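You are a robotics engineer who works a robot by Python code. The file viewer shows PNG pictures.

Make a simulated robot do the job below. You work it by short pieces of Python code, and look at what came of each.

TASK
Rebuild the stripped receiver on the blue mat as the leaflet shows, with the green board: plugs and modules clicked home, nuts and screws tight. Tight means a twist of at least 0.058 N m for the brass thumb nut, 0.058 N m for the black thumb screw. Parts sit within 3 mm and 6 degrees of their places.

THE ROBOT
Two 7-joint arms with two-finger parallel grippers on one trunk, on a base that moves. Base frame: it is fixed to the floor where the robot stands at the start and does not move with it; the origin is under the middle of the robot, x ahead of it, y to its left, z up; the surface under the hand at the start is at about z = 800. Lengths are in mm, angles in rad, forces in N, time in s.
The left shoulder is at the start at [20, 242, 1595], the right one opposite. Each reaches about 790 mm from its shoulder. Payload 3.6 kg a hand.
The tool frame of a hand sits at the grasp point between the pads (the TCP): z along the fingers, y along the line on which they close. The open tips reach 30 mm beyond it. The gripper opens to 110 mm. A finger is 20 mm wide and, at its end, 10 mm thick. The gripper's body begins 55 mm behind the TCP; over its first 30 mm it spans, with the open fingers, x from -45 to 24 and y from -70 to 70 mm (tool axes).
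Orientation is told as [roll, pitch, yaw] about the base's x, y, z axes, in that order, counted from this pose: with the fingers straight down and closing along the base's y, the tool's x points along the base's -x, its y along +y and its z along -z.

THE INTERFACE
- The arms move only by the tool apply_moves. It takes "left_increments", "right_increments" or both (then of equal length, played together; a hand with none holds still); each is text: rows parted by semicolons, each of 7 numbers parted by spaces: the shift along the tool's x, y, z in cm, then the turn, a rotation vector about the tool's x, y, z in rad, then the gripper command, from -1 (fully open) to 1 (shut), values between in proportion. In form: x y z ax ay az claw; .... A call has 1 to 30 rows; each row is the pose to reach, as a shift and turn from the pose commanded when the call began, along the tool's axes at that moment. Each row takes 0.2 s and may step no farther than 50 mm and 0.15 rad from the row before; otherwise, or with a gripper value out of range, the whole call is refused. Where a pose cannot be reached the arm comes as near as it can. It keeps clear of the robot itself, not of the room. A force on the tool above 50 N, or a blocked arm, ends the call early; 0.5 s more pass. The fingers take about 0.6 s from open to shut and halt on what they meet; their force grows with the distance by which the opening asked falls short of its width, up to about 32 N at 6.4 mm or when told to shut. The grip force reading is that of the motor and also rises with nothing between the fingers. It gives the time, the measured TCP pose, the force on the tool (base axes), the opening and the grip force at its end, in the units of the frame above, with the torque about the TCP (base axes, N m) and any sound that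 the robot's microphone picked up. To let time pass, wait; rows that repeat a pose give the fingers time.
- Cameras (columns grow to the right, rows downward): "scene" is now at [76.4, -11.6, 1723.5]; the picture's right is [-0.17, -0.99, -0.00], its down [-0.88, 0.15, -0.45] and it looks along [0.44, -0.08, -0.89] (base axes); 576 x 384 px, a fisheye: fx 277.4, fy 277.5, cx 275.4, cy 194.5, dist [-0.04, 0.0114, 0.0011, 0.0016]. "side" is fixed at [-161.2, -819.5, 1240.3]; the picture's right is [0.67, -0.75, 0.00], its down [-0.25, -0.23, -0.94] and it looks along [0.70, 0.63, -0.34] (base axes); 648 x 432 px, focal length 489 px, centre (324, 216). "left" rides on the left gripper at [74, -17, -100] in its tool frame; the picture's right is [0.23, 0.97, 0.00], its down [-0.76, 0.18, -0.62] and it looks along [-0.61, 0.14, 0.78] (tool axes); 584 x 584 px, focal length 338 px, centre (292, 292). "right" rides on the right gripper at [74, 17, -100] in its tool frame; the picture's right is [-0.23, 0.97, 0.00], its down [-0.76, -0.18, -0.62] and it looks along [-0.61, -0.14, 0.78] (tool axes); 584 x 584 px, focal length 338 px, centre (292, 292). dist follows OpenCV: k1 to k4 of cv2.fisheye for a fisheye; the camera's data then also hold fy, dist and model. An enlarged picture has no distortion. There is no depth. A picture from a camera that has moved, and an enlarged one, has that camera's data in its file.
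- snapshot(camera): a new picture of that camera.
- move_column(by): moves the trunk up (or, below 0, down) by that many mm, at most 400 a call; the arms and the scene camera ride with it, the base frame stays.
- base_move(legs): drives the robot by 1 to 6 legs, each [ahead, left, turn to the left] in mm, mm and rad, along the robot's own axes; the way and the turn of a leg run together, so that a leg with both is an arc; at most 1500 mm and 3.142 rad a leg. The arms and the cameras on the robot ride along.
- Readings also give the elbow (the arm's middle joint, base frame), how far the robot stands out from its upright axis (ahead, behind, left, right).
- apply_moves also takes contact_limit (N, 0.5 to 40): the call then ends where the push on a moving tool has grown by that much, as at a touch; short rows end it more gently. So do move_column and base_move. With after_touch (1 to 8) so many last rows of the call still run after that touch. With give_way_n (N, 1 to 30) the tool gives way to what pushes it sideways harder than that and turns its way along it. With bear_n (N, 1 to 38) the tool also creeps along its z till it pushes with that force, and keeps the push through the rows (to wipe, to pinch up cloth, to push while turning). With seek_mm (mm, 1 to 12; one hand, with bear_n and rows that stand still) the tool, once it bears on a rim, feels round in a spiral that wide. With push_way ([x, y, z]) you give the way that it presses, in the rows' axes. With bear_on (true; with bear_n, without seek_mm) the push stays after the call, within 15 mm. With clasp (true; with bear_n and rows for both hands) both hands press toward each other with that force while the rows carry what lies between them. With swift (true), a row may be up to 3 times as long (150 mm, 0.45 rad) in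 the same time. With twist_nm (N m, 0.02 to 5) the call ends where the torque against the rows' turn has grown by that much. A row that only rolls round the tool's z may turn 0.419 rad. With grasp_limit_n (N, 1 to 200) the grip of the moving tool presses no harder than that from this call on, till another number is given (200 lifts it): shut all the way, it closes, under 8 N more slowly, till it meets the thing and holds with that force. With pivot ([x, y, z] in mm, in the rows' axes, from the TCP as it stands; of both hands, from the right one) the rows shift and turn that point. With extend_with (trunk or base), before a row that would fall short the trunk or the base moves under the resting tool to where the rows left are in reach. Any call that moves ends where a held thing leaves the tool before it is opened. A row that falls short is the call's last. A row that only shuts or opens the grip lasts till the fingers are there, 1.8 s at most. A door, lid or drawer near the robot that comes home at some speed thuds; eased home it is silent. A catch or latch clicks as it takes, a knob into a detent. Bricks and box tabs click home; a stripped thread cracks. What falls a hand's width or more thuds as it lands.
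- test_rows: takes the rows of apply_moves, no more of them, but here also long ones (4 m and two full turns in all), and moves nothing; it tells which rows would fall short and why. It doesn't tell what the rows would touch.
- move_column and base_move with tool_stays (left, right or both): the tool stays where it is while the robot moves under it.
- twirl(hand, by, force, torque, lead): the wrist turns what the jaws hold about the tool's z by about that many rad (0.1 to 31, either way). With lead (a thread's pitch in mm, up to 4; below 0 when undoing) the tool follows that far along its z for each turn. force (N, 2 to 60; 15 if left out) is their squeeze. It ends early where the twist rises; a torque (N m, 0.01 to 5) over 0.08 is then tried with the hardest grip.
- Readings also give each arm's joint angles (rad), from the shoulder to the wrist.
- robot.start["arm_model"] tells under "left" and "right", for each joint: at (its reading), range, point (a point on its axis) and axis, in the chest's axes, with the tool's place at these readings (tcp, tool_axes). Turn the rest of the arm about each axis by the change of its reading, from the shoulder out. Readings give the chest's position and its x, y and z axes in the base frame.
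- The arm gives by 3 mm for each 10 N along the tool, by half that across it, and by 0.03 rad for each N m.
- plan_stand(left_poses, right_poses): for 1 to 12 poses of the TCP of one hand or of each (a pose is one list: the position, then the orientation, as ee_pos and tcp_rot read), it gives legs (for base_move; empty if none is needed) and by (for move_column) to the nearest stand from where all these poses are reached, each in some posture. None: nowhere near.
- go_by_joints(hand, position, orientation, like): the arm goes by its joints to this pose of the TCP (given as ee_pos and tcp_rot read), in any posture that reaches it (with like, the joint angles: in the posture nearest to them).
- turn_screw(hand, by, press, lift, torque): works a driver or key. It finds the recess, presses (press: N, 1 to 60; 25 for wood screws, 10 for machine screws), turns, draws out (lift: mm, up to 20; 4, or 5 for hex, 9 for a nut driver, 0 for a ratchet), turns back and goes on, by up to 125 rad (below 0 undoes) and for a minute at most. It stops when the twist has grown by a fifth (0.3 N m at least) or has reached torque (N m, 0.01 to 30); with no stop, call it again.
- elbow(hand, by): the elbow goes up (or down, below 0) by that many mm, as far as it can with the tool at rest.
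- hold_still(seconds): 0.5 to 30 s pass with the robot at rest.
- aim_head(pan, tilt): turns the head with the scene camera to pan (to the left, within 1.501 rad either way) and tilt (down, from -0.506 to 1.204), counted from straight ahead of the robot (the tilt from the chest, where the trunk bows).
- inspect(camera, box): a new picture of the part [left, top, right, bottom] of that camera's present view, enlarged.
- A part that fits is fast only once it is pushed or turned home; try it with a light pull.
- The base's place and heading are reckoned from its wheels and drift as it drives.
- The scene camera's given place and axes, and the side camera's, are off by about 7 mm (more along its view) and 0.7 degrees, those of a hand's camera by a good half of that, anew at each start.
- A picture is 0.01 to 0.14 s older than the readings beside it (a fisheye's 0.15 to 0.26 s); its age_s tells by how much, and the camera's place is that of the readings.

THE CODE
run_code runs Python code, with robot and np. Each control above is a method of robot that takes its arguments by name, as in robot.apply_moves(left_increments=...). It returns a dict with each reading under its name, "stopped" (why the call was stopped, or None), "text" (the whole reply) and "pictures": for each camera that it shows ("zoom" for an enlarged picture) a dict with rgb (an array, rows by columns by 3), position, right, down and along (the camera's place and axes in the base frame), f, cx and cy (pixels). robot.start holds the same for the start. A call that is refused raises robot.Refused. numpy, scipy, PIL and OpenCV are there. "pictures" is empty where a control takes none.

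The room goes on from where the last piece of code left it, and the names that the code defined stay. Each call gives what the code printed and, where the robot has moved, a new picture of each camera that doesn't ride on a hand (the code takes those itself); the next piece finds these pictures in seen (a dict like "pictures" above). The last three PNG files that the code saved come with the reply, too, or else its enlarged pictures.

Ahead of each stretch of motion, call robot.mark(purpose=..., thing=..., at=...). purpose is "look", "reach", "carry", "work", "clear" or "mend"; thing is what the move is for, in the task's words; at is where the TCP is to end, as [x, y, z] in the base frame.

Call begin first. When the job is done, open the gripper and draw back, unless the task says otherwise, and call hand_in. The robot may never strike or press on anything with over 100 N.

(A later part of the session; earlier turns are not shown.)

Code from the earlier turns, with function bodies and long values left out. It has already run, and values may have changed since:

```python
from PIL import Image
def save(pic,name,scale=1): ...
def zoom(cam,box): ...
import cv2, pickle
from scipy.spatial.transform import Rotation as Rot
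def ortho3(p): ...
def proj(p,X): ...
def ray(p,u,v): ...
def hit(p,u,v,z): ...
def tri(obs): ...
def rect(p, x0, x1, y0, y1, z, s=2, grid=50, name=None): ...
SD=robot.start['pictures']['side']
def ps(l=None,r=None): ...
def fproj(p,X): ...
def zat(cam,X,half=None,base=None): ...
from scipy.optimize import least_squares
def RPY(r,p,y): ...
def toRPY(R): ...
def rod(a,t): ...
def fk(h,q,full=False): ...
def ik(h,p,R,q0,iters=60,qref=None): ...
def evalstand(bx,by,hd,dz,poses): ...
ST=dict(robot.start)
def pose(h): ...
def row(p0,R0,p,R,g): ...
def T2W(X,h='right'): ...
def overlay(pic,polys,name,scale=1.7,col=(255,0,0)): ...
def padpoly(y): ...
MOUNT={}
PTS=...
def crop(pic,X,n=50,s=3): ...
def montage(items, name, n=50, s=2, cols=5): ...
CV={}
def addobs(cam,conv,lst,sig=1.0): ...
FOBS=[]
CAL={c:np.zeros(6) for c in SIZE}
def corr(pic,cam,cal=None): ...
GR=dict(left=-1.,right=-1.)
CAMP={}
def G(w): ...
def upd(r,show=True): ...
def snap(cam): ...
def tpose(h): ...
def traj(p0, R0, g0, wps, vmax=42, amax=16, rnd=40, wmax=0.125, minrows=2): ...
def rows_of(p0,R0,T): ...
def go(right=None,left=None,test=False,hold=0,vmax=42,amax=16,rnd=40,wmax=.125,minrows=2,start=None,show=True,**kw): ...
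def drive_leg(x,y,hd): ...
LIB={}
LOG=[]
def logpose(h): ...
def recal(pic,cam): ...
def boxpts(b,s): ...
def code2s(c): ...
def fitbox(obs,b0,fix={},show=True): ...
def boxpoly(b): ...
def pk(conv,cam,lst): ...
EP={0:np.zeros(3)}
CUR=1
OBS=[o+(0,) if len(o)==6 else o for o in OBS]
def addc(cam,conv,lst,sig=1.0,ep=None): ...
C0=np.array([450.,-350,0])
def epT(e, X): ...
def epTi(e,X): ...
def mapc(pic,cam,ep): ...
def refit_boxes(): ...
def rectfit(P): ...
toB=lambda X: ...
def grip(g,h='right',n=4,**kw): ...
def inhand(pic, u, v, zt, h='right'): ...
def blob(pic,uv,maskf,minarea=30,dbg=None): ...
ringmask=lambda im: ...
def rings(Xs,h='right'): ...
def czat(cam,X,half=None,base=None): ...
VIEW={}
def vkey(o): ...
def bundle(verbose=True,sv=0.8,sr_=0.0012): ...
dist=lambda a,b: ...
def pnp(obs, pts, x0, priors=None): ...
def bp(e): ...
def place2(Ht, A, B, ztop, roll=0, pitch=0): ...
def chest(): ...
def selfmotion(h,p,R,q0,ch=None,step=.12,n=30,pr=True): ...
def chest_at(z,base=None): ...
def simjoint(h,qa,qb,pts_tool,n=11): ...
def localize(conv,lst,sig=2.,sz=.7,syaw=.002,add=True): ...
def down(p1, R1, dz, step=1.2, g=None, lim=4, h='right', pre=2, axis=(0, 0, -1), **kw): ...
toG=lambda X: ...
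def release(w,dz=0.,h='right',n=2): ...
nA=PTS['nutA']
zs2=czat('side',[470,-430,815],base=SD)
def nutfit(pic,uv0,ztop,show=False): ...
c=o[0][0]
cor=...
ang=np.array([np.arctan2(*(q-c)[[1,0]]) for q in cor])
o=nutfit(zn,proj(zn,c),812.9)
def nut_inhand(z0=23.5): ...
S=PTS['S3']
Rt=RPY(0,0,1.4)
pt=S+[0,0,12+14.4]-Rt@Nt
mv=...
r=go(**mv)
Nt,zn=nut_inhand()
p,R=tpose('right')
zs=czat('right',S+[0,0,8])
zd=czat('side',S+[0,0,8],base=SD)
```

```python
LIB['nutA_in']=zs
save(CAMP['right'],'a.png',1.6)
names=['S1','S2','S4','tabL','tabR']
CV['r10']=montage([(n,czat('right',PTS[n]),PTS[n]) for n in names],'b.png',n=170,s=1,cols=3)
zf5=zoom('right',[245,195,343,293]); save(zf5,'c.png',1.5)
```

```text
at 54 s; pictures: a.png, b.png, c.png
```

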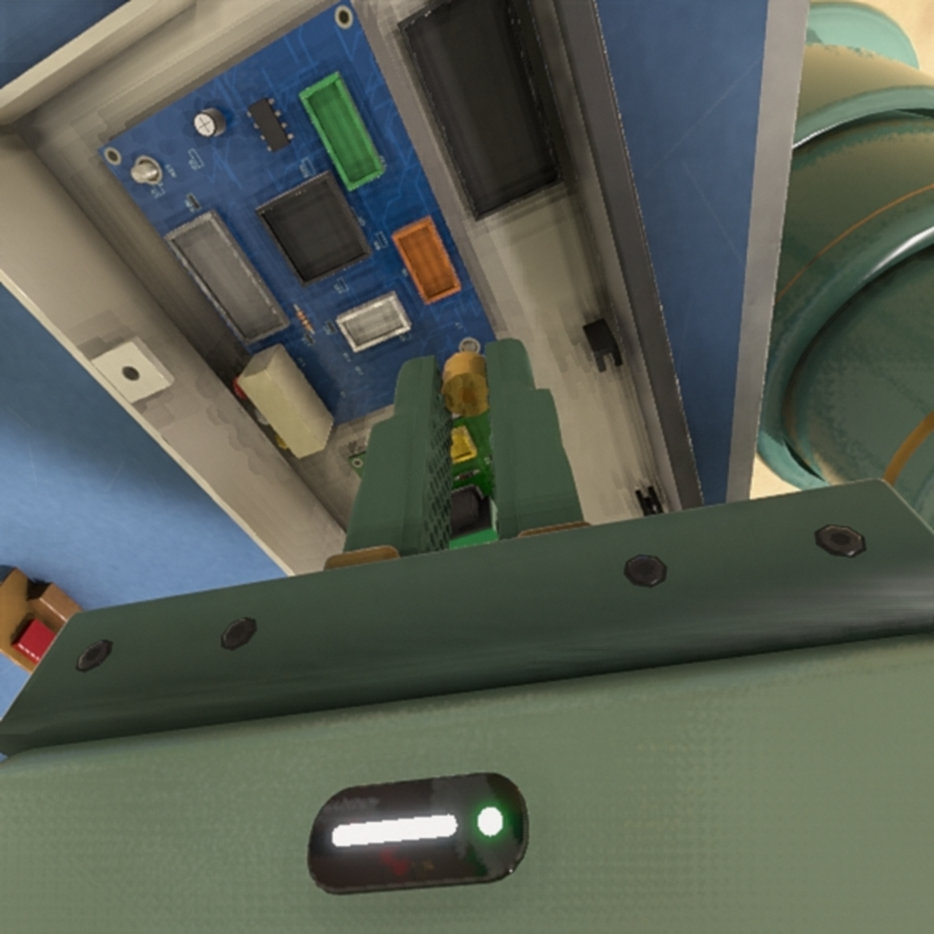

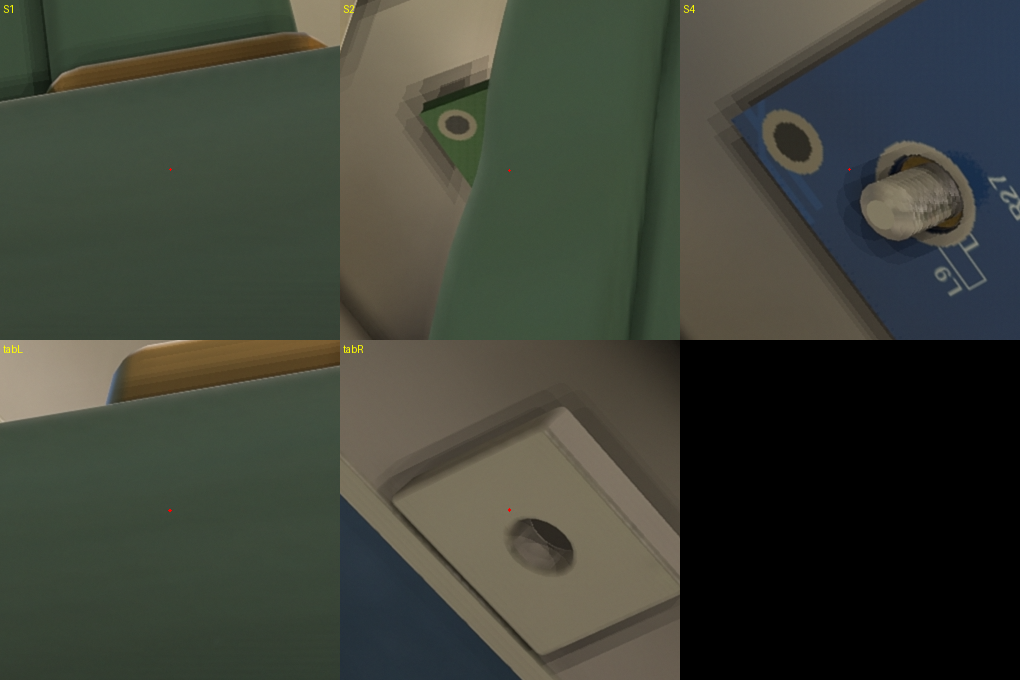

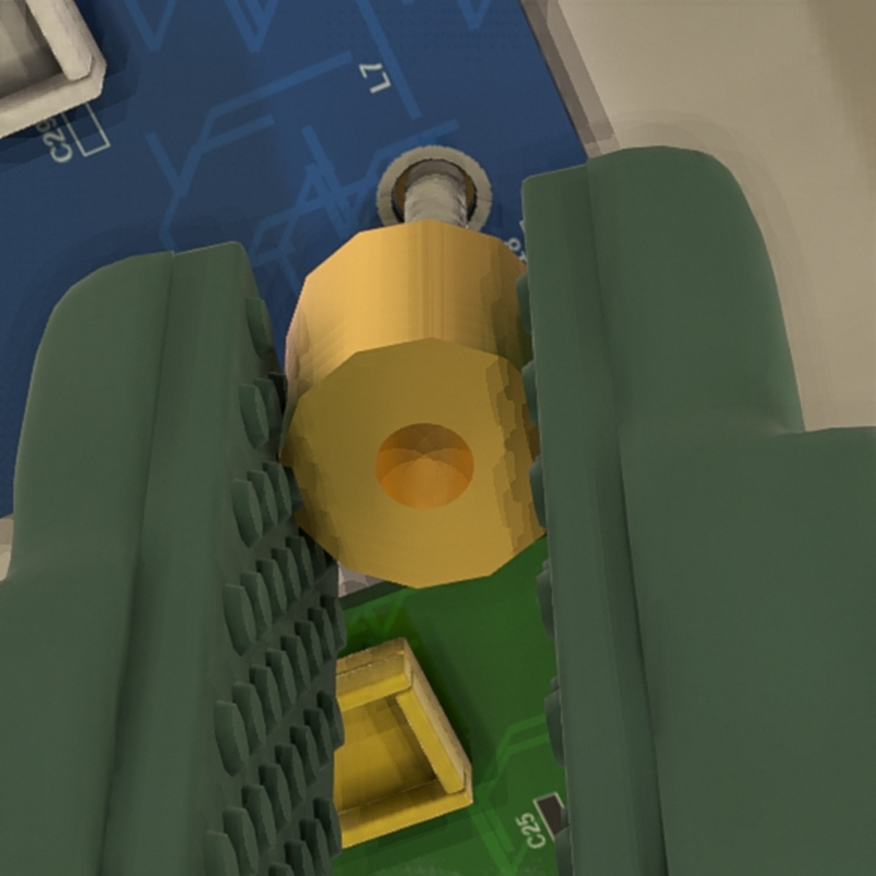

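```python
addc('right',CV['r10'],[(879,214),(540,547)],sig=1.5)
l=[l for l in LOG if l[0]=='right' and abs(l[1][0]-622)<2 and abs(l[1][2]-858)<2][0]
raw=dict(position=l[3],right=l[4][:,0],down=l[4][:,1],along=l[4][:,2],f=2014.,cx=292,cy=292)
uv=proj(corr(raw,'right'),[621.38,-392.31,812.9]); OBS.append(('nutA','right',raw,uv[0],uv[1],1.5,1))
for X,u,v in [([10,-6.2,30],241,240),([10,6.2,30],522,178)]:
    FOBS.append(('right',np.array(X,float),zf5['f'],zf5['cx'],zf5['cy'],u/1.5,v/1.5,5.))
FB=np.zeros(2)
import inspect as _i
def bundle(verbose=True,sv=0.5,sr_=0.001):
    global FB
    names=sorted({o[0] for o in OBS}); cams=list(CAL); eps=sorted({o[6] for o in OBS}-{1})
    views=sorted({vkey(o) for o in OBS if o[1]!='side'})
    for e in eps: EP.setdefault(e,np.zeros(3))
    X0=np.r_[np.concatenate([CAL[c] for c in cams]),np.concatenate([EP[e] for e in eps]),np.concatenate([VIEW.get(v,np.zeros(6)) for v in views]),np.concatenate([PTS[n] for n in names]).astype(float),FB]
    o1=24+3*len(eps); o0=o1+6*len(views); Ms=np.array([ortho3(o[2]) for o in OBS]); Cs=np.array([o[2]['position'] for o in OBS],float)
    ni=np.array([names.index(o[0]) for o in OBS]); ci=np.array([cams.index(o[1]) for o in OBS]); ei=np.array([eps.index(o[6]) if o[6]!=1 else len(eps) for o in OBS]); vi=np.array([views.index(vkey(o)) if o[1]!='side' else len(views) for o in OBS])
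    F=np.array([[o[2]['f'],o[2]['cx'],o[2]['cy'],o[3],o[4],o[5]] for o in OBS]); P0=np.array([PTS[n] for n in names],float)
    def res(x):
        fb=x[-2:]; x=x[:-2]
        cal=x[:24].reshape(4,6); RM=Rot.from_rotvec(cal[:,3:]).as_matrix(); E=np.vstack([x[24:o1].reshape(-1,3),np.zeros(3)])[ei]; P=x[o0:].reshape(-1,3); VV=np.vstack([x[o1:o0].reshape(-1,6),np.zeros(6)])[vi]
        d=P[ni]-C0; c,s=np.cos(E[:,2]),np.sin(E[:,2]); W=np.stack([c*d[:,0]-s*d[:,1]+E[:,0],s*d[:,0]+c*d[:,1]+E[:,1],d[:,2]],1)+C0
        W=W-Cs-VV[:,:3]; W=W-np.cross(VV[:,3:],W)
        cc=np.einsum('ni,nij->nj',np.einsum('ni,nij->nj',W,Ms)-cal[ci,:3],RM[ci])
        r=list(((F[:,1:3]+F[:,:1]*cc[:,:2]/cc[:,2:]-F[:,3:5])/F[:,5:]).ravel())
        for h,X,f,cx,cy,u,v,sg in FOBS:
            X=X+[np.sign(X[0])*fb[1],np.sign(X[1])*fb[0],0]
            i=cams.index(h); q=((X-MOUNT[h][0])@MOUNT[h][1]-cal[i,:3])@RM[i]; r+=[(cx+f*q[0]/q[2]-u)/sg,(cy+f*q[1]/q[2]-v)/sg]
        for i,cm in enumerate(cams):
            sp,sr=(3,.005) if cm in('left','right') else (6,.008); r+=list(cal[i,:3]/sp)+list(cal[i,3:]/sr)
        r+=list((x[24:o1].reshape(-1,3)/[20,20,.03]).ravel())+list(((P-P0)/100).ravel())+list((x[o1:o0].reshape(-1,6)/([sv]*3+[sr_]*3)).ravel())+list(fb/[1,.5])
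        return np.array(r)
    s=least_squares(res,X0,x_scale='jac',loss='soft_l1',f_scale=2.5); x=s.x; FB=x[-2:]
    for i,c in enumerate(cams): CAL[c]=x[6*i:6*i+6]; print(c,CAL[c][:3],np.degrees(CAL[c][3:]))
    for i,e in enumerate(eps): EP[e]=x[24+3*i:27+3*i]; print('epoch',e,EP[e])
    for i,v in enumerate(views):
        VIEW[v]=x[o1+6*i:o1+6*i+6]
        if verbose is True: print(v[0],np.array(v[1:]),VIEW[v][:3].round(2),(VIEW[v][3:]*1000).round(1))
    for i,n in enumerate(names):
        PTS[n]=x[o0+3*i:o0+3+3*i]
        if verbose is True or (verbose and n in verbose): print(n,PTS[n].round(2),' '.join('%s%.1f'%(o[1][0:2],np.hypot(*s.fun[2*j:2*j+2])) for j,o in enumerate(OBS) if o[0]==n))
    print('fingers',FB,s.fun[2*len(OBS):2*len(OBS)+2*len(FOBS)].round(1)); print('cam in tool',MOUNT['right'][0]+MOUNT['right'][1]@CAL['right'][:3])
bundle()
```

```text
scene [ 1.27   6.561 -5.715] [-0.207  0.449 -0.422]
side [ 4.436 -1.217 -2.194] [-0.523  0.103  0.224]
left [ 0.15  -1.254 -2.892] [ 0.032 -0.409 -0.094]
right [-1.174  2.721 -3.832] [-0.011  0.265  0.247]
epoch 0 [-1.261  1.684  0.   ]
left [ 272.  -55. 1256.] [-0.07 -0.01  0.04] [-0.2 -0.  -0.1]
right [ 206. -450. 1298.] [-0.67 -0.31  0.24] [-0.9  0.7 -0.4]
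right [ 276. -432. 1235.] [ 0.86  0.36 -0.69] [ 0.3 -0.5  0.2]
right [ 386. -272.  966.] [ 0.03 -0.09 -0.03] [ 0.   0.  -0.1]
right [ 393. -441.  991.] [-0.22 -0.81 -0.48] [-0.4  0.3 -0.3]
right [ 422. -357.  965.] [0.48 0.45 0.34] [ 0.5 -0.5  0.2]
right [ 424. -357. 1007.] [0.1  0.18 0.47] [ 0.4 -0.1  0.1]
right [ 514. -501. 1050.] [-0.56  0.36  0.12] [ 0.5  0.5 -0.3]
right [ 514. -500. 1299.] [-0.02  0.13 -0.02] [0.2 0.2 0.3]
right [ 548. -406.  958.] [ 0.15 -0.53  0.03] [-0.3 -0.1 -0.1]
right [ 581. -412. 1015.] [-0.18 -0.07 -0.16] [-0.   0.1  0.2]
right [ 778. -483.  994.] [0.19 0.24 0.05] [ 0.2 -0.1  0. ]
scene [  76.  -12. 1724.] [-0.03 -0.01 -0.01] [-0.2  0.1  0.1]
scene [  76.  -11. 1723.] [-0.02  0.01  0.03] [ 0.1 -0.  -0.1]
P1 [ 483.1  -247.92  814.  ] sc0.5 si0.6 ri1.9 le0.3 ri0.7 ri0.5
P2 [ 431.69 -325.93  814.46] sc0.5 si0.6 ri0.5 le0.4 ri1.0 ri0.3 ri1.0
P3 [ 489.92 -361.41  814.06] sc0.4 si0.1 ri0.2 le0.2 ri0.2
P4 [ 426.49 -451.41  814.65] sc0.4 si0.0 ri0.6 ri0.5
S1 [ 431.44 -248.05  824.45] si0.3 ri0.3 sc0.4
S2 [ 483.63 -325.66  824.67] si0.2 ri0.7 sc0.4 ri0.3 ri0.4
S3 [ 426.66 -361.66  824.16] si0.6 ri0.4 sc0.3 ri0.3 ri0.2
S4 [ 490.88 -451.11  824.28] si0.3 sc0.2 ri0.3 ri0.1
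bh1 [ 785.18 -492.17  802.62] sc0.5 si0.1 ri0.2 ri0.3 ri0.3
bh2 [ 802.47 -600.92  802.59] sc0.6 si0.3 ri0.2 ri0.1
cvL [600.95  23.63 841.27] si0.1 sc0.2
cvR [581.15 -93.96 841.16] si0.1 le0.2 sc0.4
gh1 [ 577.59 -502.81  802.57] sc0.7 si0.3 ri0.4 ri0.6 ri0.1 ri0.3
gh2 [ 592.48 -595.14  802.63] sc0.7 si0.3 ri0.3 ri0.4 ri0.4 ri0.2
nutA [ 620.35 -393.17  815.05] sc0.5 si0.6 ri0.3 le0.3 ri0.2 ri0.2 ri0.2 ri0.3 ri0.2
nutB [ 708.18 -558.76  815.37] sc0.5 si0.1 ri0.3 ri0.4 ri0.3 ri0.2
nutC [ 925.53 -234.15  815.68] sc0.4 si0.3
nutD [554.18 156.57 818.95] le0.1 sc0.1
tabL [ 514.39 -290.51  852.34] sc0.4 si0.4 le0.2 ri0.4 ri0.1
tabR [ 515.26 -410.06  852.48] sc0.9 si0.7 ri0.2 ri0.2 ri0.5
fingers [0.773 0.068] [ 0.3 -0.1  0.5  0.9 -0.2  0.  -0.2  0.3 -0.4  0.2  0.2  0.7  0.   0.2  0.3 -1.5 -0.2  0.  -0.4  0.1]
cam in tool [  74.52    16.212 -104.691]
at 54 s; pictures: none, as the robot has not moved
```

```python
ZT=800.8; ZB=816.0  # table, board top in the chassis
NH=14.4
z5=mapc(zf5,'right',1)
Nt=inhand(z5,424.5/1.5,466/1.5,21.4); print(Nt)
def localize2(obs,sig=2.,sz=.6,syaw=.002):
    # obs: (X,pic,u,v)
    c=np.mean([o[0] for o in obs],0)
    def T(x,X): return rod([0,0,1],x[3])@(np.asarray(X)-c)+c+x[:3]
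    def res(x): return np.r_[np.concatenate([(proj(mapc(pic,'right',CUR),T(x,X))-[u,v])/sig for X,pic,u,v in obs]),x[:2]/20,x[2]/sz,x[3]/syaw]
    s=least_squares(res,np.zeros(4)); print('  local shift',s.x,'res',(s.fun[:-4]*sig).round(1))
    return lambda X:T(s.x,X)
def cvo(conv,lst): return [(PTS[o[0]],)+o[1:] for o in [conv(u,v) for u,v in lst]]
Tl=localize2(cvo(CV['r10'],[(879,214),(540,547)]))
S=Tl(PTS['S3']); print(S,hit(z5,436/1.5,196/1.5,ZB))
Rt=RPY(0,0,1.4); pt=S+[0,0,12+NH]-Rt@Nt; print(pt)
r=go(right=[(pt,Rt,None)],vmax=14,amax=8); logpose('right')
def nutview(S):
    p,R=tpose('right'); Nw=p+R@Nt; Nb=p+R@(Nt+[0,0,NH]); print('nut bottom',Nb,'stud',S)
    zs=czat('right',S+[0,0,8]); overlay(zs,[[S],[Nw]],'a.png',1.5)
    zd=czat('side',S+[0,0,8],base=SD,half=36); overlay(zd,[[S],[Nw],[Nb]],'b.png',1.5); return zs,zd
zs,zd=nutview(S); print(proj(zs,S)*1.5)
```

```text
[ 0.578  0.007 21.4  ]
  local shift [0.383 0.929 0.367 0.   ] res [-0.   0.8  0.  -1. ]
[ 427.035 -360.738  824.525] [ 426.718 -360.542  816.   ]
[ 427.14  -360.17   872.325]
t 54.8 stop=None
 r p[425.5, -363.4, 870.5] r[-0.001, 0.003, 1.398] F[0.2, 0.1, 0.1] T[-0.03, 0.01, 0.01] w12.4 g32.3 q[-0.32  1.1  -0.57  2.38  1.01 -1.6   0.42]
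right joints allow a turn about the tool's z of: [3.491, -3.491]
  r cam-pose [ 425.92 -362.05  871.73] [-0.003  0.     1.398] err [-1.22 -1.88 -0.6 ]
nut bottom [ 425.902 -362.636  835.928] stud [ 427.035 -360.738  824.525]
[433.611 365.666]
at 55 s; pictures: scene, side, a.png, b.png
```

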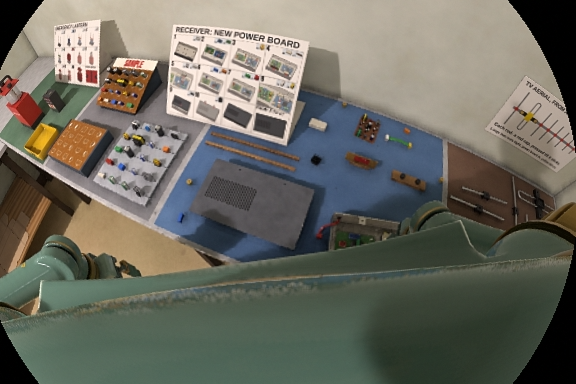

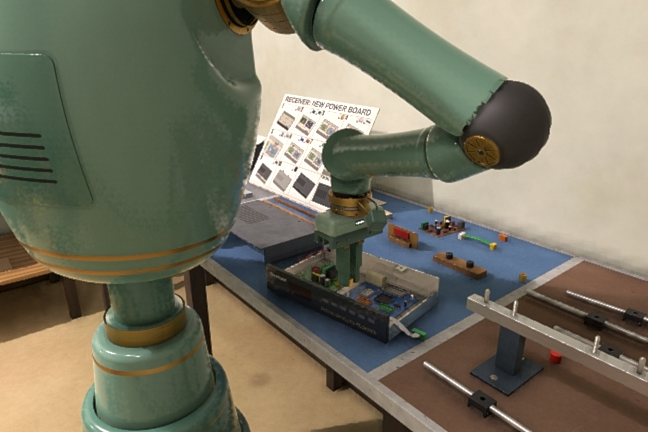

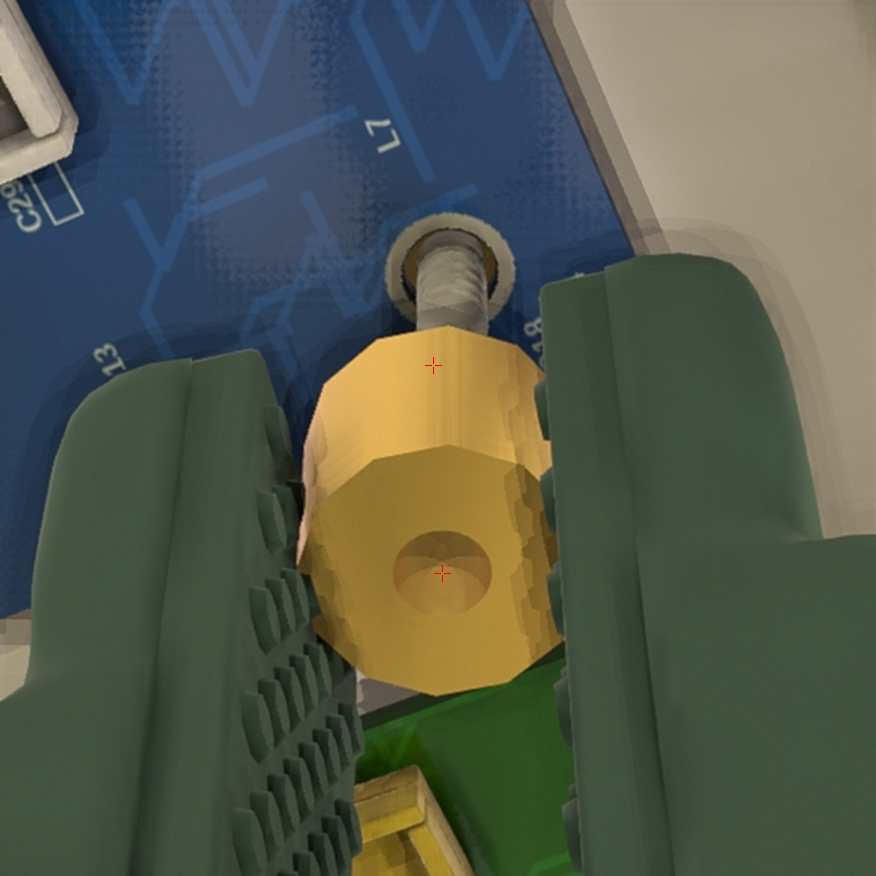

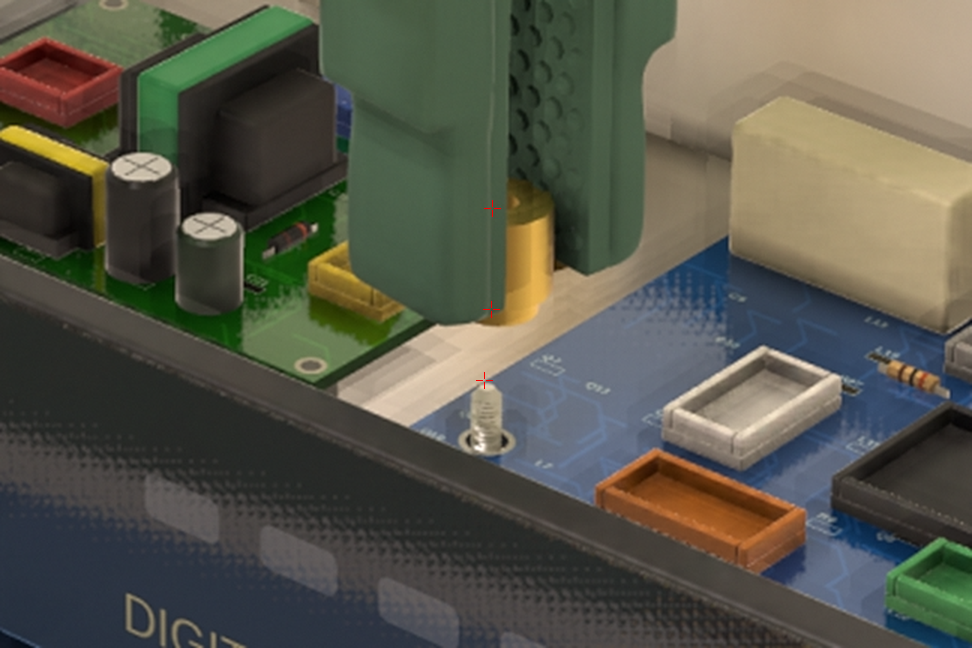

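```python
def circ(c,r,n=40): return [np.array(c)+[r*np.cos(t),r*np.sin(t),0] for t in np.linspace(0,2*np.pi,n)]
CV['r11']=montage([(n,czat('right',PTS[n]),PTS[n]) for n in ['S4','tabR']],'b.png',n=120,s=2,cols=2)
rc=hit(zs,450.5/1.5,268/1.5,ZB); print('ring',rc)
S=np.array([rc[0]-.1,rc[1],824.2])
I=overlay(zs,[circ([S[0],S[1],ZB-1.6],2),circ([S[0],S[1],ZB+3],2),circ(rc,3.6)],None,3); I.crop((700,350,1100,750)).resize((800,800)).save('a.png')
```

```text
ring [ 425.418 -361.985  816.   ]
at 55 s; pictures: b.png, a.png
```

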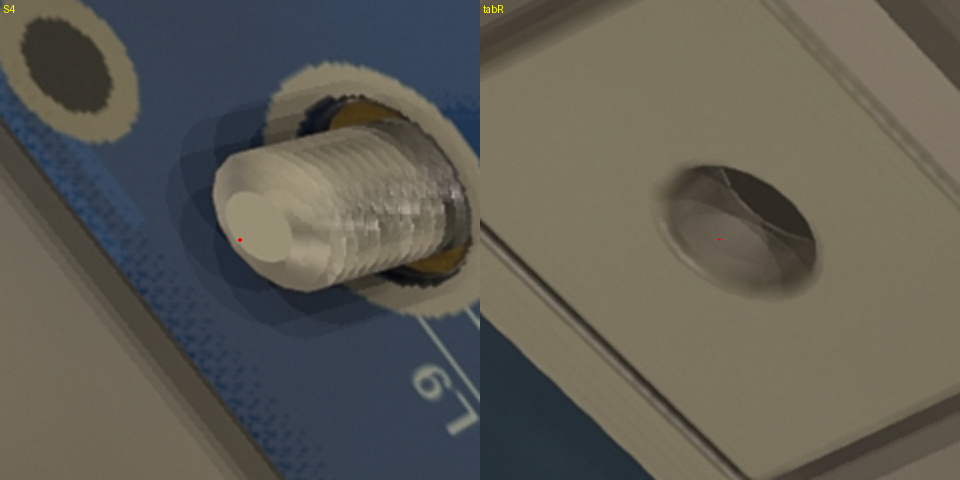

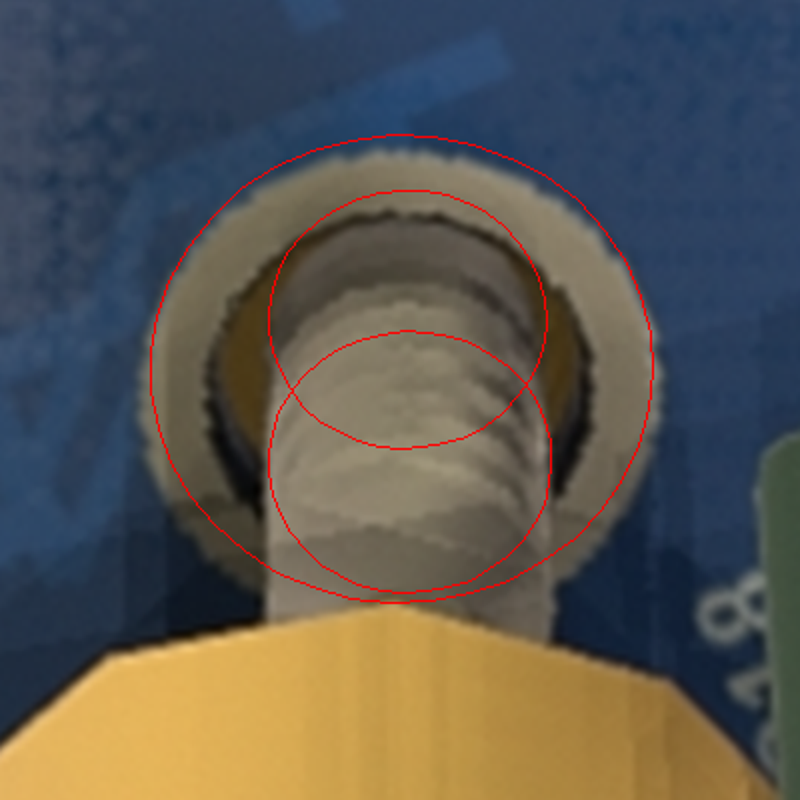

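```python
Tl=localize2(cvo(CV['r11'],[(259,227),(739,232)])); print(Tl(PTS['S3']))
S=np.array([425.5,-361.7,824.2])
Rt=RPY(0,0,1.4); pt=S+[0,0,9+NH]-Rt@Nt
r=down(pt,Rt,15,step=1.0,lim=3)
zs,zd=nutview(S)
```

```text
local shift [-0.95   0.005  0.129  0.   ] res [ 0.2  0.2 -0.2 -0.3]
[ 425.692 -361.673  824.286]
t 59.2 stop=stopped in row 17 (right hand): the force on the tool changed by as much as was asked; the commanded pose now lies on the row's line, as far along as the tool got
 r p[425.8, -361.8, 854.5] r[0.005, 0.003, 1.401] F[-0.8, 0.7, -1.0] T[-0.02, 0.02, -0.04] w12.3 g32.3 q[-0.31  1.06 -0.6   2.32  0.98 -1.58  0.38]
right joints allow a turn about the tool's z of: [3.491, -3.491] | stopped in row 17 (right hand): the force on the tool changed by as much as was asked; the commanded pose now lies on the row's line, as far along as the tool got
  now [ 426.46 -360.44  853.61] [0.005 0.001 1.401] moved [  0.54   1.6  -18.11]
nut bottom [ 426.178 -361.034  817.816] stud [ 425.5 -361.7  824.2]
at 59 s; pictures: scene, side, a.png, b.png
```

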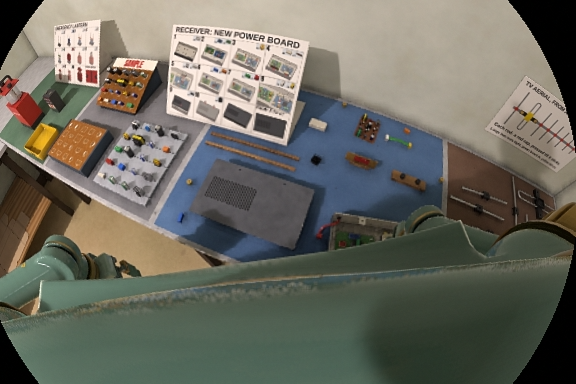

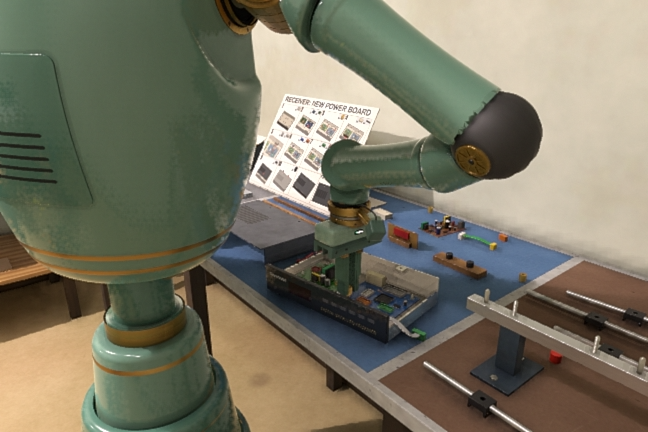

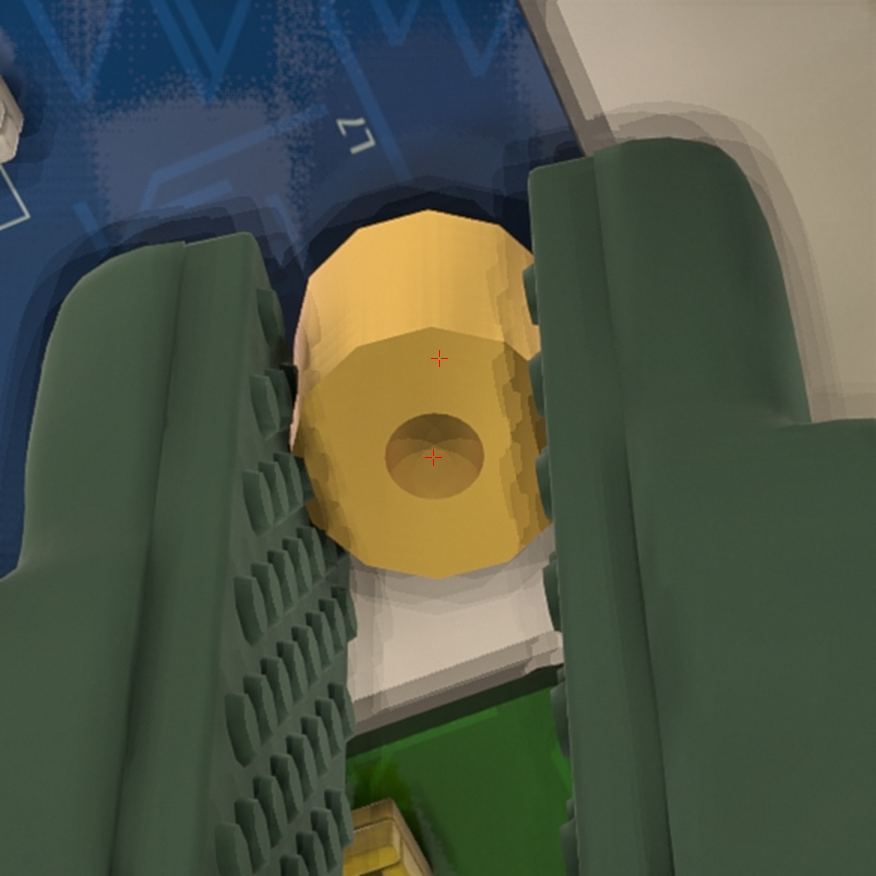

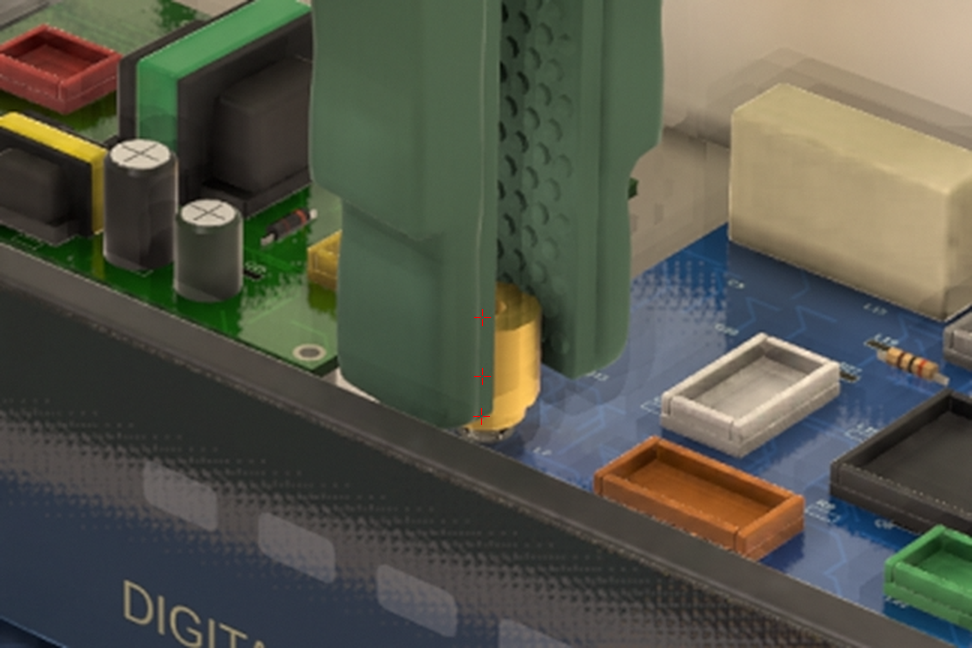

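```python
robot.mark(purpose='work',thing='brass thumb nut',at=[426,-361,852])
r=upd(robot.twirl(hand='right',by=14,force=15,torque=0.09,lead=0.8))
GR['right']=G(ST['right_gripper_width'])
print(tpose('right')[0])
zs,zd=nutview(S)
```

```text
t 104.0 stop=None
 r p[424.9, -363.4, 852.0] r[-0.001, -0.002, -0.052] F[-0.7, 0.0, 0.6] T[0.02, 0.01, 0.03] w21.6 g0.0 q[-0.44  0.96 -0.43  2.32  0.97 -1.64  1.74]
fingers rolled: 13.998 | strokes: 6
[ 425.416 -365.195  852.767]
nut bottom [ 424.938 -365.27   816.966] stud [ 425.5 -361.7  824.2]
at 104 s; pictures: scene, side, a.png, b.png
```

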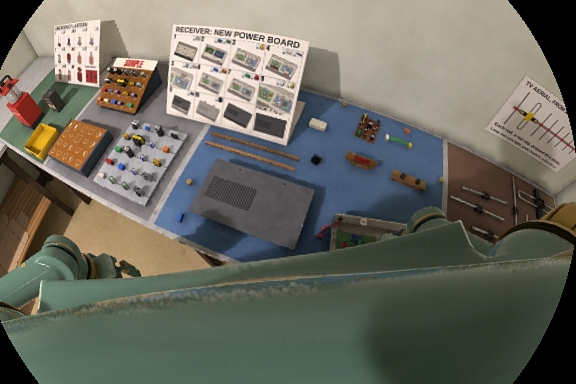

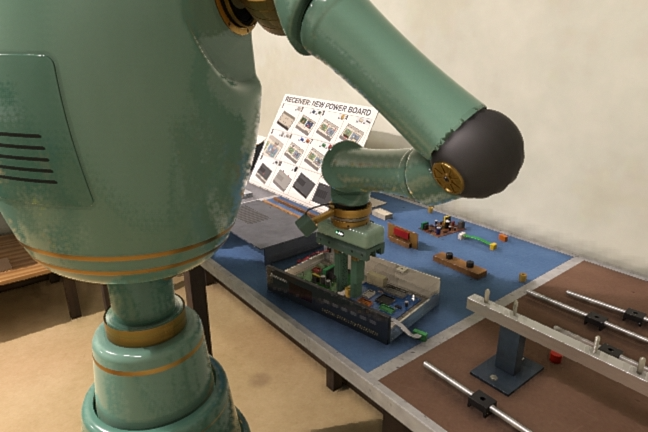

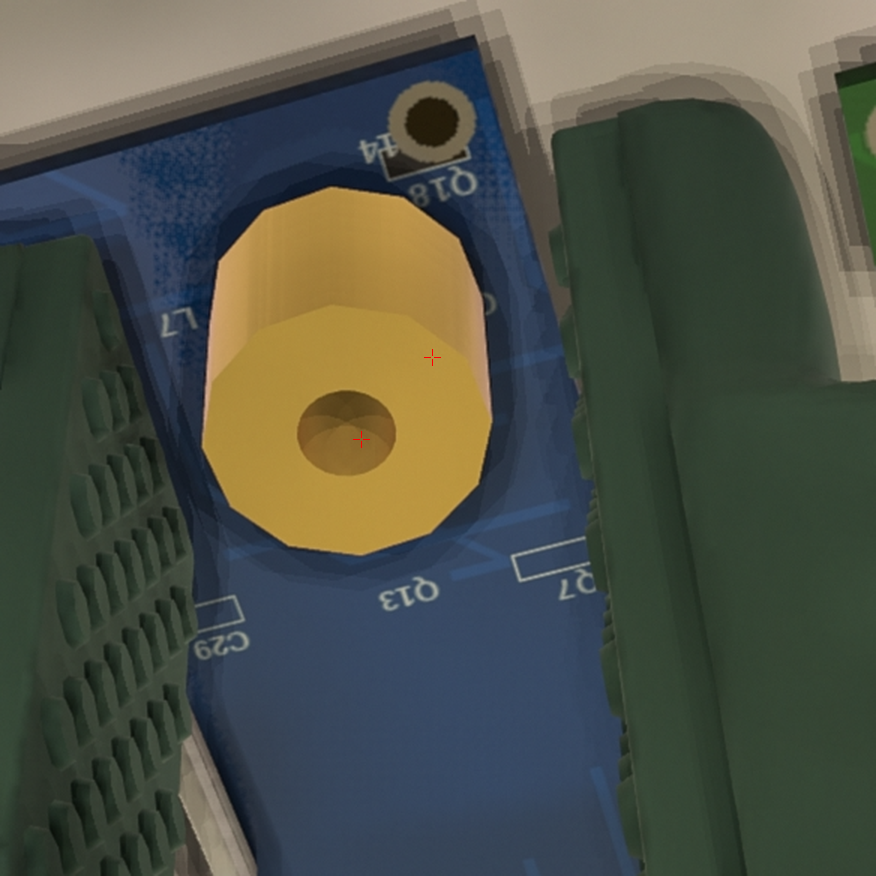

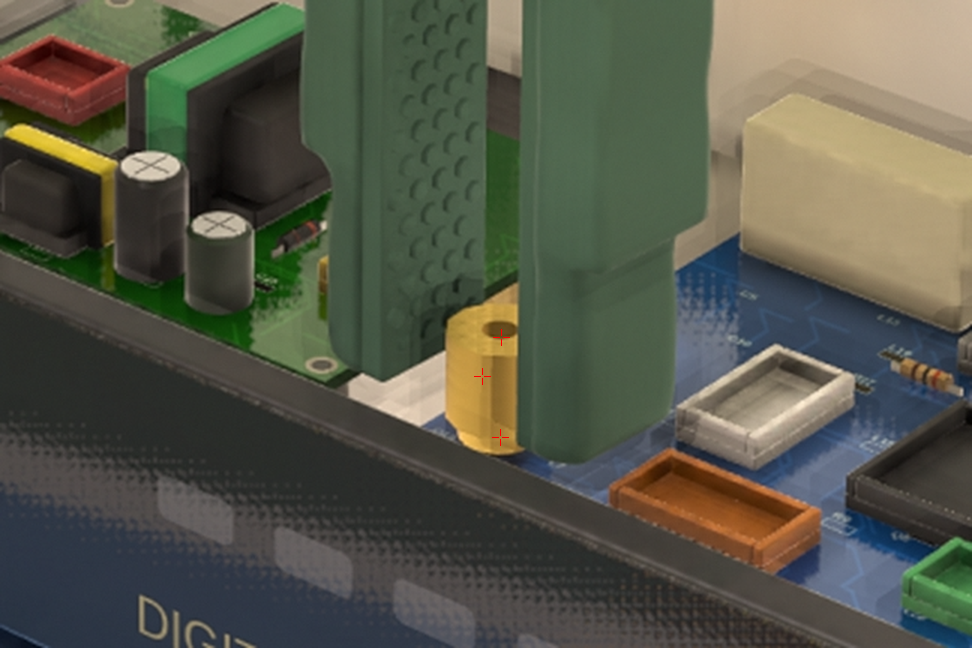

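```python
print(r['text'])
print(tri([(zs,346.5/1.5,433/1.5),(zd,501/1.5,329/1.5)]))
o=nutfit(zs,(231,289),831)
print('mark',tri([(zs,431.5/1.5,122/1.5)]+[(zs,431.5/1.5,122/1.5)]) if False else hit(zs,431.5/1.5,122/1.5,ZB))
CH={n:PTS[n].copy() for n in ['S1','S2','S3','S4','tabL','tabR','P1','P2','P3','P4']}
CV['s1']=montage([(n,czat('side',CH[n],base=SD),CH[n]) for n in ['S1','S2','S4','tabL','tabR']],'a.png',n=50,s=3,cols=3)
```

```text
time_s: 104.0
left_ee_pos: [240.2, 233.9, 889.7]
left_tcp_rot: [-0.001, 0.0, 0.752]
left_ft_force: [1.0, 0.3, -0.8]
left_mean force: [0.27, 0.01, 0.04]
left_torque: [-0.02, -0.04, -0.01]
left_gripper_width: 109.9
left_grip_force: 0.1
left_joint angles: [-0.229, 1.292, -0.565, 2.342, 1.141, -1.443, 1.787]
left_elbow: [13.2, 367.7, 1198.1]
right_ee_pos: [424.9, -363.4, 852.0]
right_tcp_rot: [-0.001, -0.002, -0.052]
right_ft_force: [-0.7, 0.0, 0.6]
right_mean force: [0.27, 0.22, -0.03]
right_torque: [0.02, 0.01, 0.03]
right_gripper_width: 21.6
right_grip_force: 0.0
right_joint angles: [-0.443, 0.965, -0.428, 2.321, 0.969, -1.637, 1.742]
right_elbow: [311.0, -616.9, 1128.5]
trunk travel left (down, up): [-419.0, 345.0]
robot x, y, heading: [166.3, -149.5, 0.355]
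stands out: [256.0, 318.0, 611.0, 569.0]
chest position: [186.7, -138.3, 1304.3]
chest axes: [[0.9368, 0.3442, -0.0629], [-0.3449, 0.9386, 0.0], [0.059, 0.0217, 0.998]]
head pan, tilt: [-0.169, 1.105]
fingers rolled: 13.998
strokes: 6
(array([ 423.659, -365.724,  833.087]), [0.2994479007820364, 0.2994479007820789])
  circle [ 421.76 -365.09  831.  ] dia 17.07 sd 1.13
  circle [ 424.52 -365.9   831.  ] dia 4.75 sd 0.04
mark [ 417.058 -359.236  816.   ]
at 104 s; pictures: a.png
```

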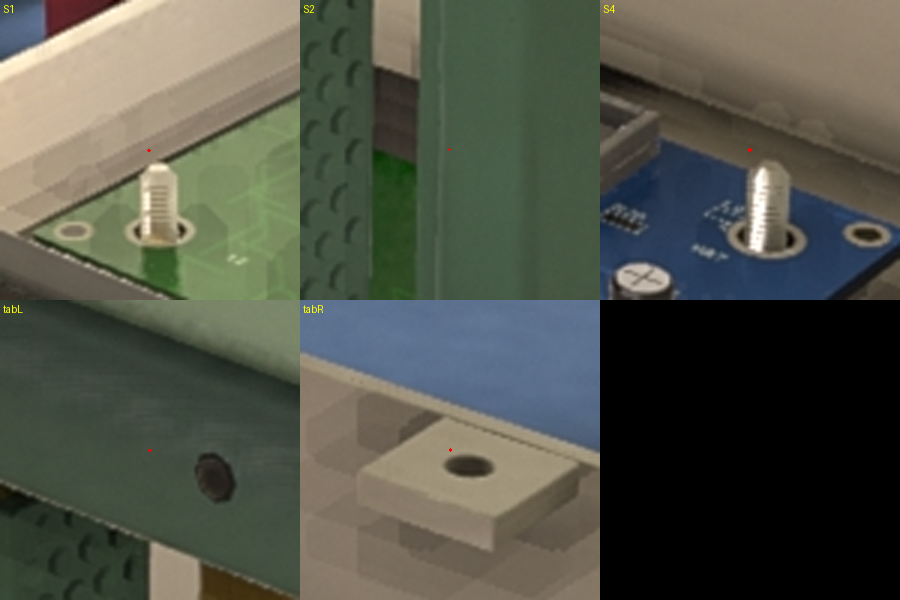

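```python
CHT=np.zeros(3)
def chp(n):
    return epT(CHT,CH[n] if isinstance(n,str) else n)
def fitch(obs,prior=None):
    global CHT
    x0=CHT.copy()
    def res(x): return np.r_[np.concatenate([proj(pic,epT(x,CH[n] if isinstance(n,str) else n))-[u,v] for n,pic,u,v in obs]),(x-x0)/(prior or [30,30,.1])]
    s=least_squares(res,x0); CHT=s.x; print('chassis',CHT,'res',s.fun[:-3].round(1))
fitch([CV['s1'](u,v) for u,v in [(159,166),(768,163),(469,466)]])
S=chp('S3'); o,d=ray(zd,501/1.5,329/1.5); t=((S[:2]-o[:2])@d[:2])/(d[:2]@d[:2]); print(S,o+t*d)
for z_ in (830,832,834):
    c=[hit(zs,u/1.5,v/1.5,z_) for u,v in [(333,305),(361,555),(492,421),(202,441)]]; print(z_,np.linalg.norm(c[0]-c[1]),np.linalg.norm(c[2]-c[3]),np.mean(c,0))
```

```text
chassis [-1.548 -3.06   0.002] res [-0.1 -0.3  0.5  0.8 -0.4 -0.8]
[ 425.135 -364.778  824.157] [ 425.181 -364.836  832.32 ]
830 14.144340785102676 14.160275695414086 [ 425.117 -366.034  830.   ]
832 13.921932854320087 13.937617201492216 [ 423.96  -365.702  832.   ]
834 13.699524923537489 13.714958707570348 [ 422.802 -365.371  834.   ]
at 104 s; pictures: none, as the robot has not moved
```

```python
def nutpoly(x,y,zb): return [circ([x,y,zb+NH],6.9),circ([x,y,zb+2],6.9),circ([x,y,zb],5),circ([x,y,zb+NH],2.45)]
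zd=czat('side',S,base=SD,half=18); I1=overlay(zd,nutpoly(S[0],S[1],815.9),None,1.2)
nB=PTS['nutB']; z2=czat('side',nB-[0,0,7],base=SD,half=15); I2=overlay(z2,nutpoly(nB[0],nB[1],nB[2]-NH),None,1.2)
I=Image.new('RGB',(I1.width,I1.height*2)); I.paste(I1,(0,0)); I.paste(I2,(0,I1.height)); I.save('a.png')
```

```text
at 104 s; pictures: a.png
```

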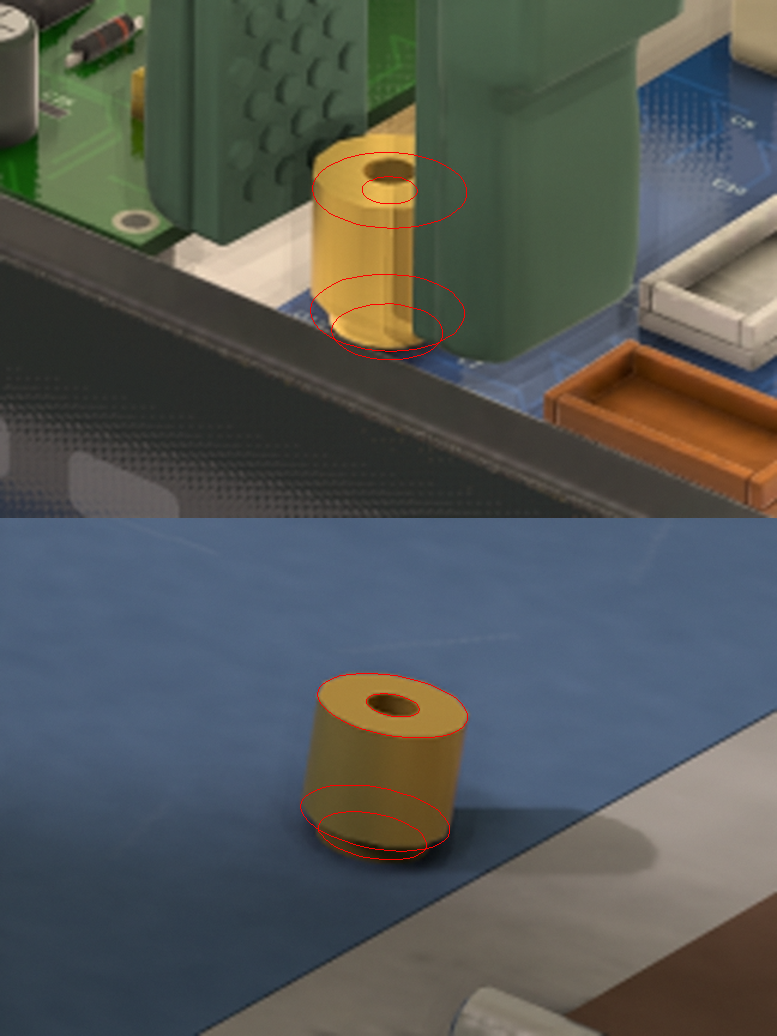

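```python
NH=15.0; ZT=800.1
r=upd(robot.twirl(hand='right',by=18,force=15,torque=0.09,lead=0.3))
GR['right']=G(ST['right_gripper_width'])
print(tpose('right')[0])
CV['s1']=montage([(n,czat('side',chp(n),base=SD),chp(n)) for n in ['S1','S2','S4','tabL','tabR']],'b.png',n=50,s=3,cols=3)
zd=czat('side',S,base=SD,half=18); overlay(zd,nutpoly(S[0],S[1],815.9),'a.png',1.2)
```

```text
t 154.5 stop=the twist at the wrist rose to the torque asked for
 r p[422.6, -366.5, 849.9] r[-0.002, 0.012, 0.894] F[0.7, 0.8, 0.1] T[0.01, 0.01, -0.02] w21.6 g0.1 q[-0.34  1.07 -0.58  2.31  0.96 -1.57  0.88]
fingers rolled: 11.222 | strokes: 7 | stopped: the twist at the wrist rose to the torque asked for
[ 423.681 -366.049  850.264]
at 155 s; pictures: scene, side, b.png, a.png
```

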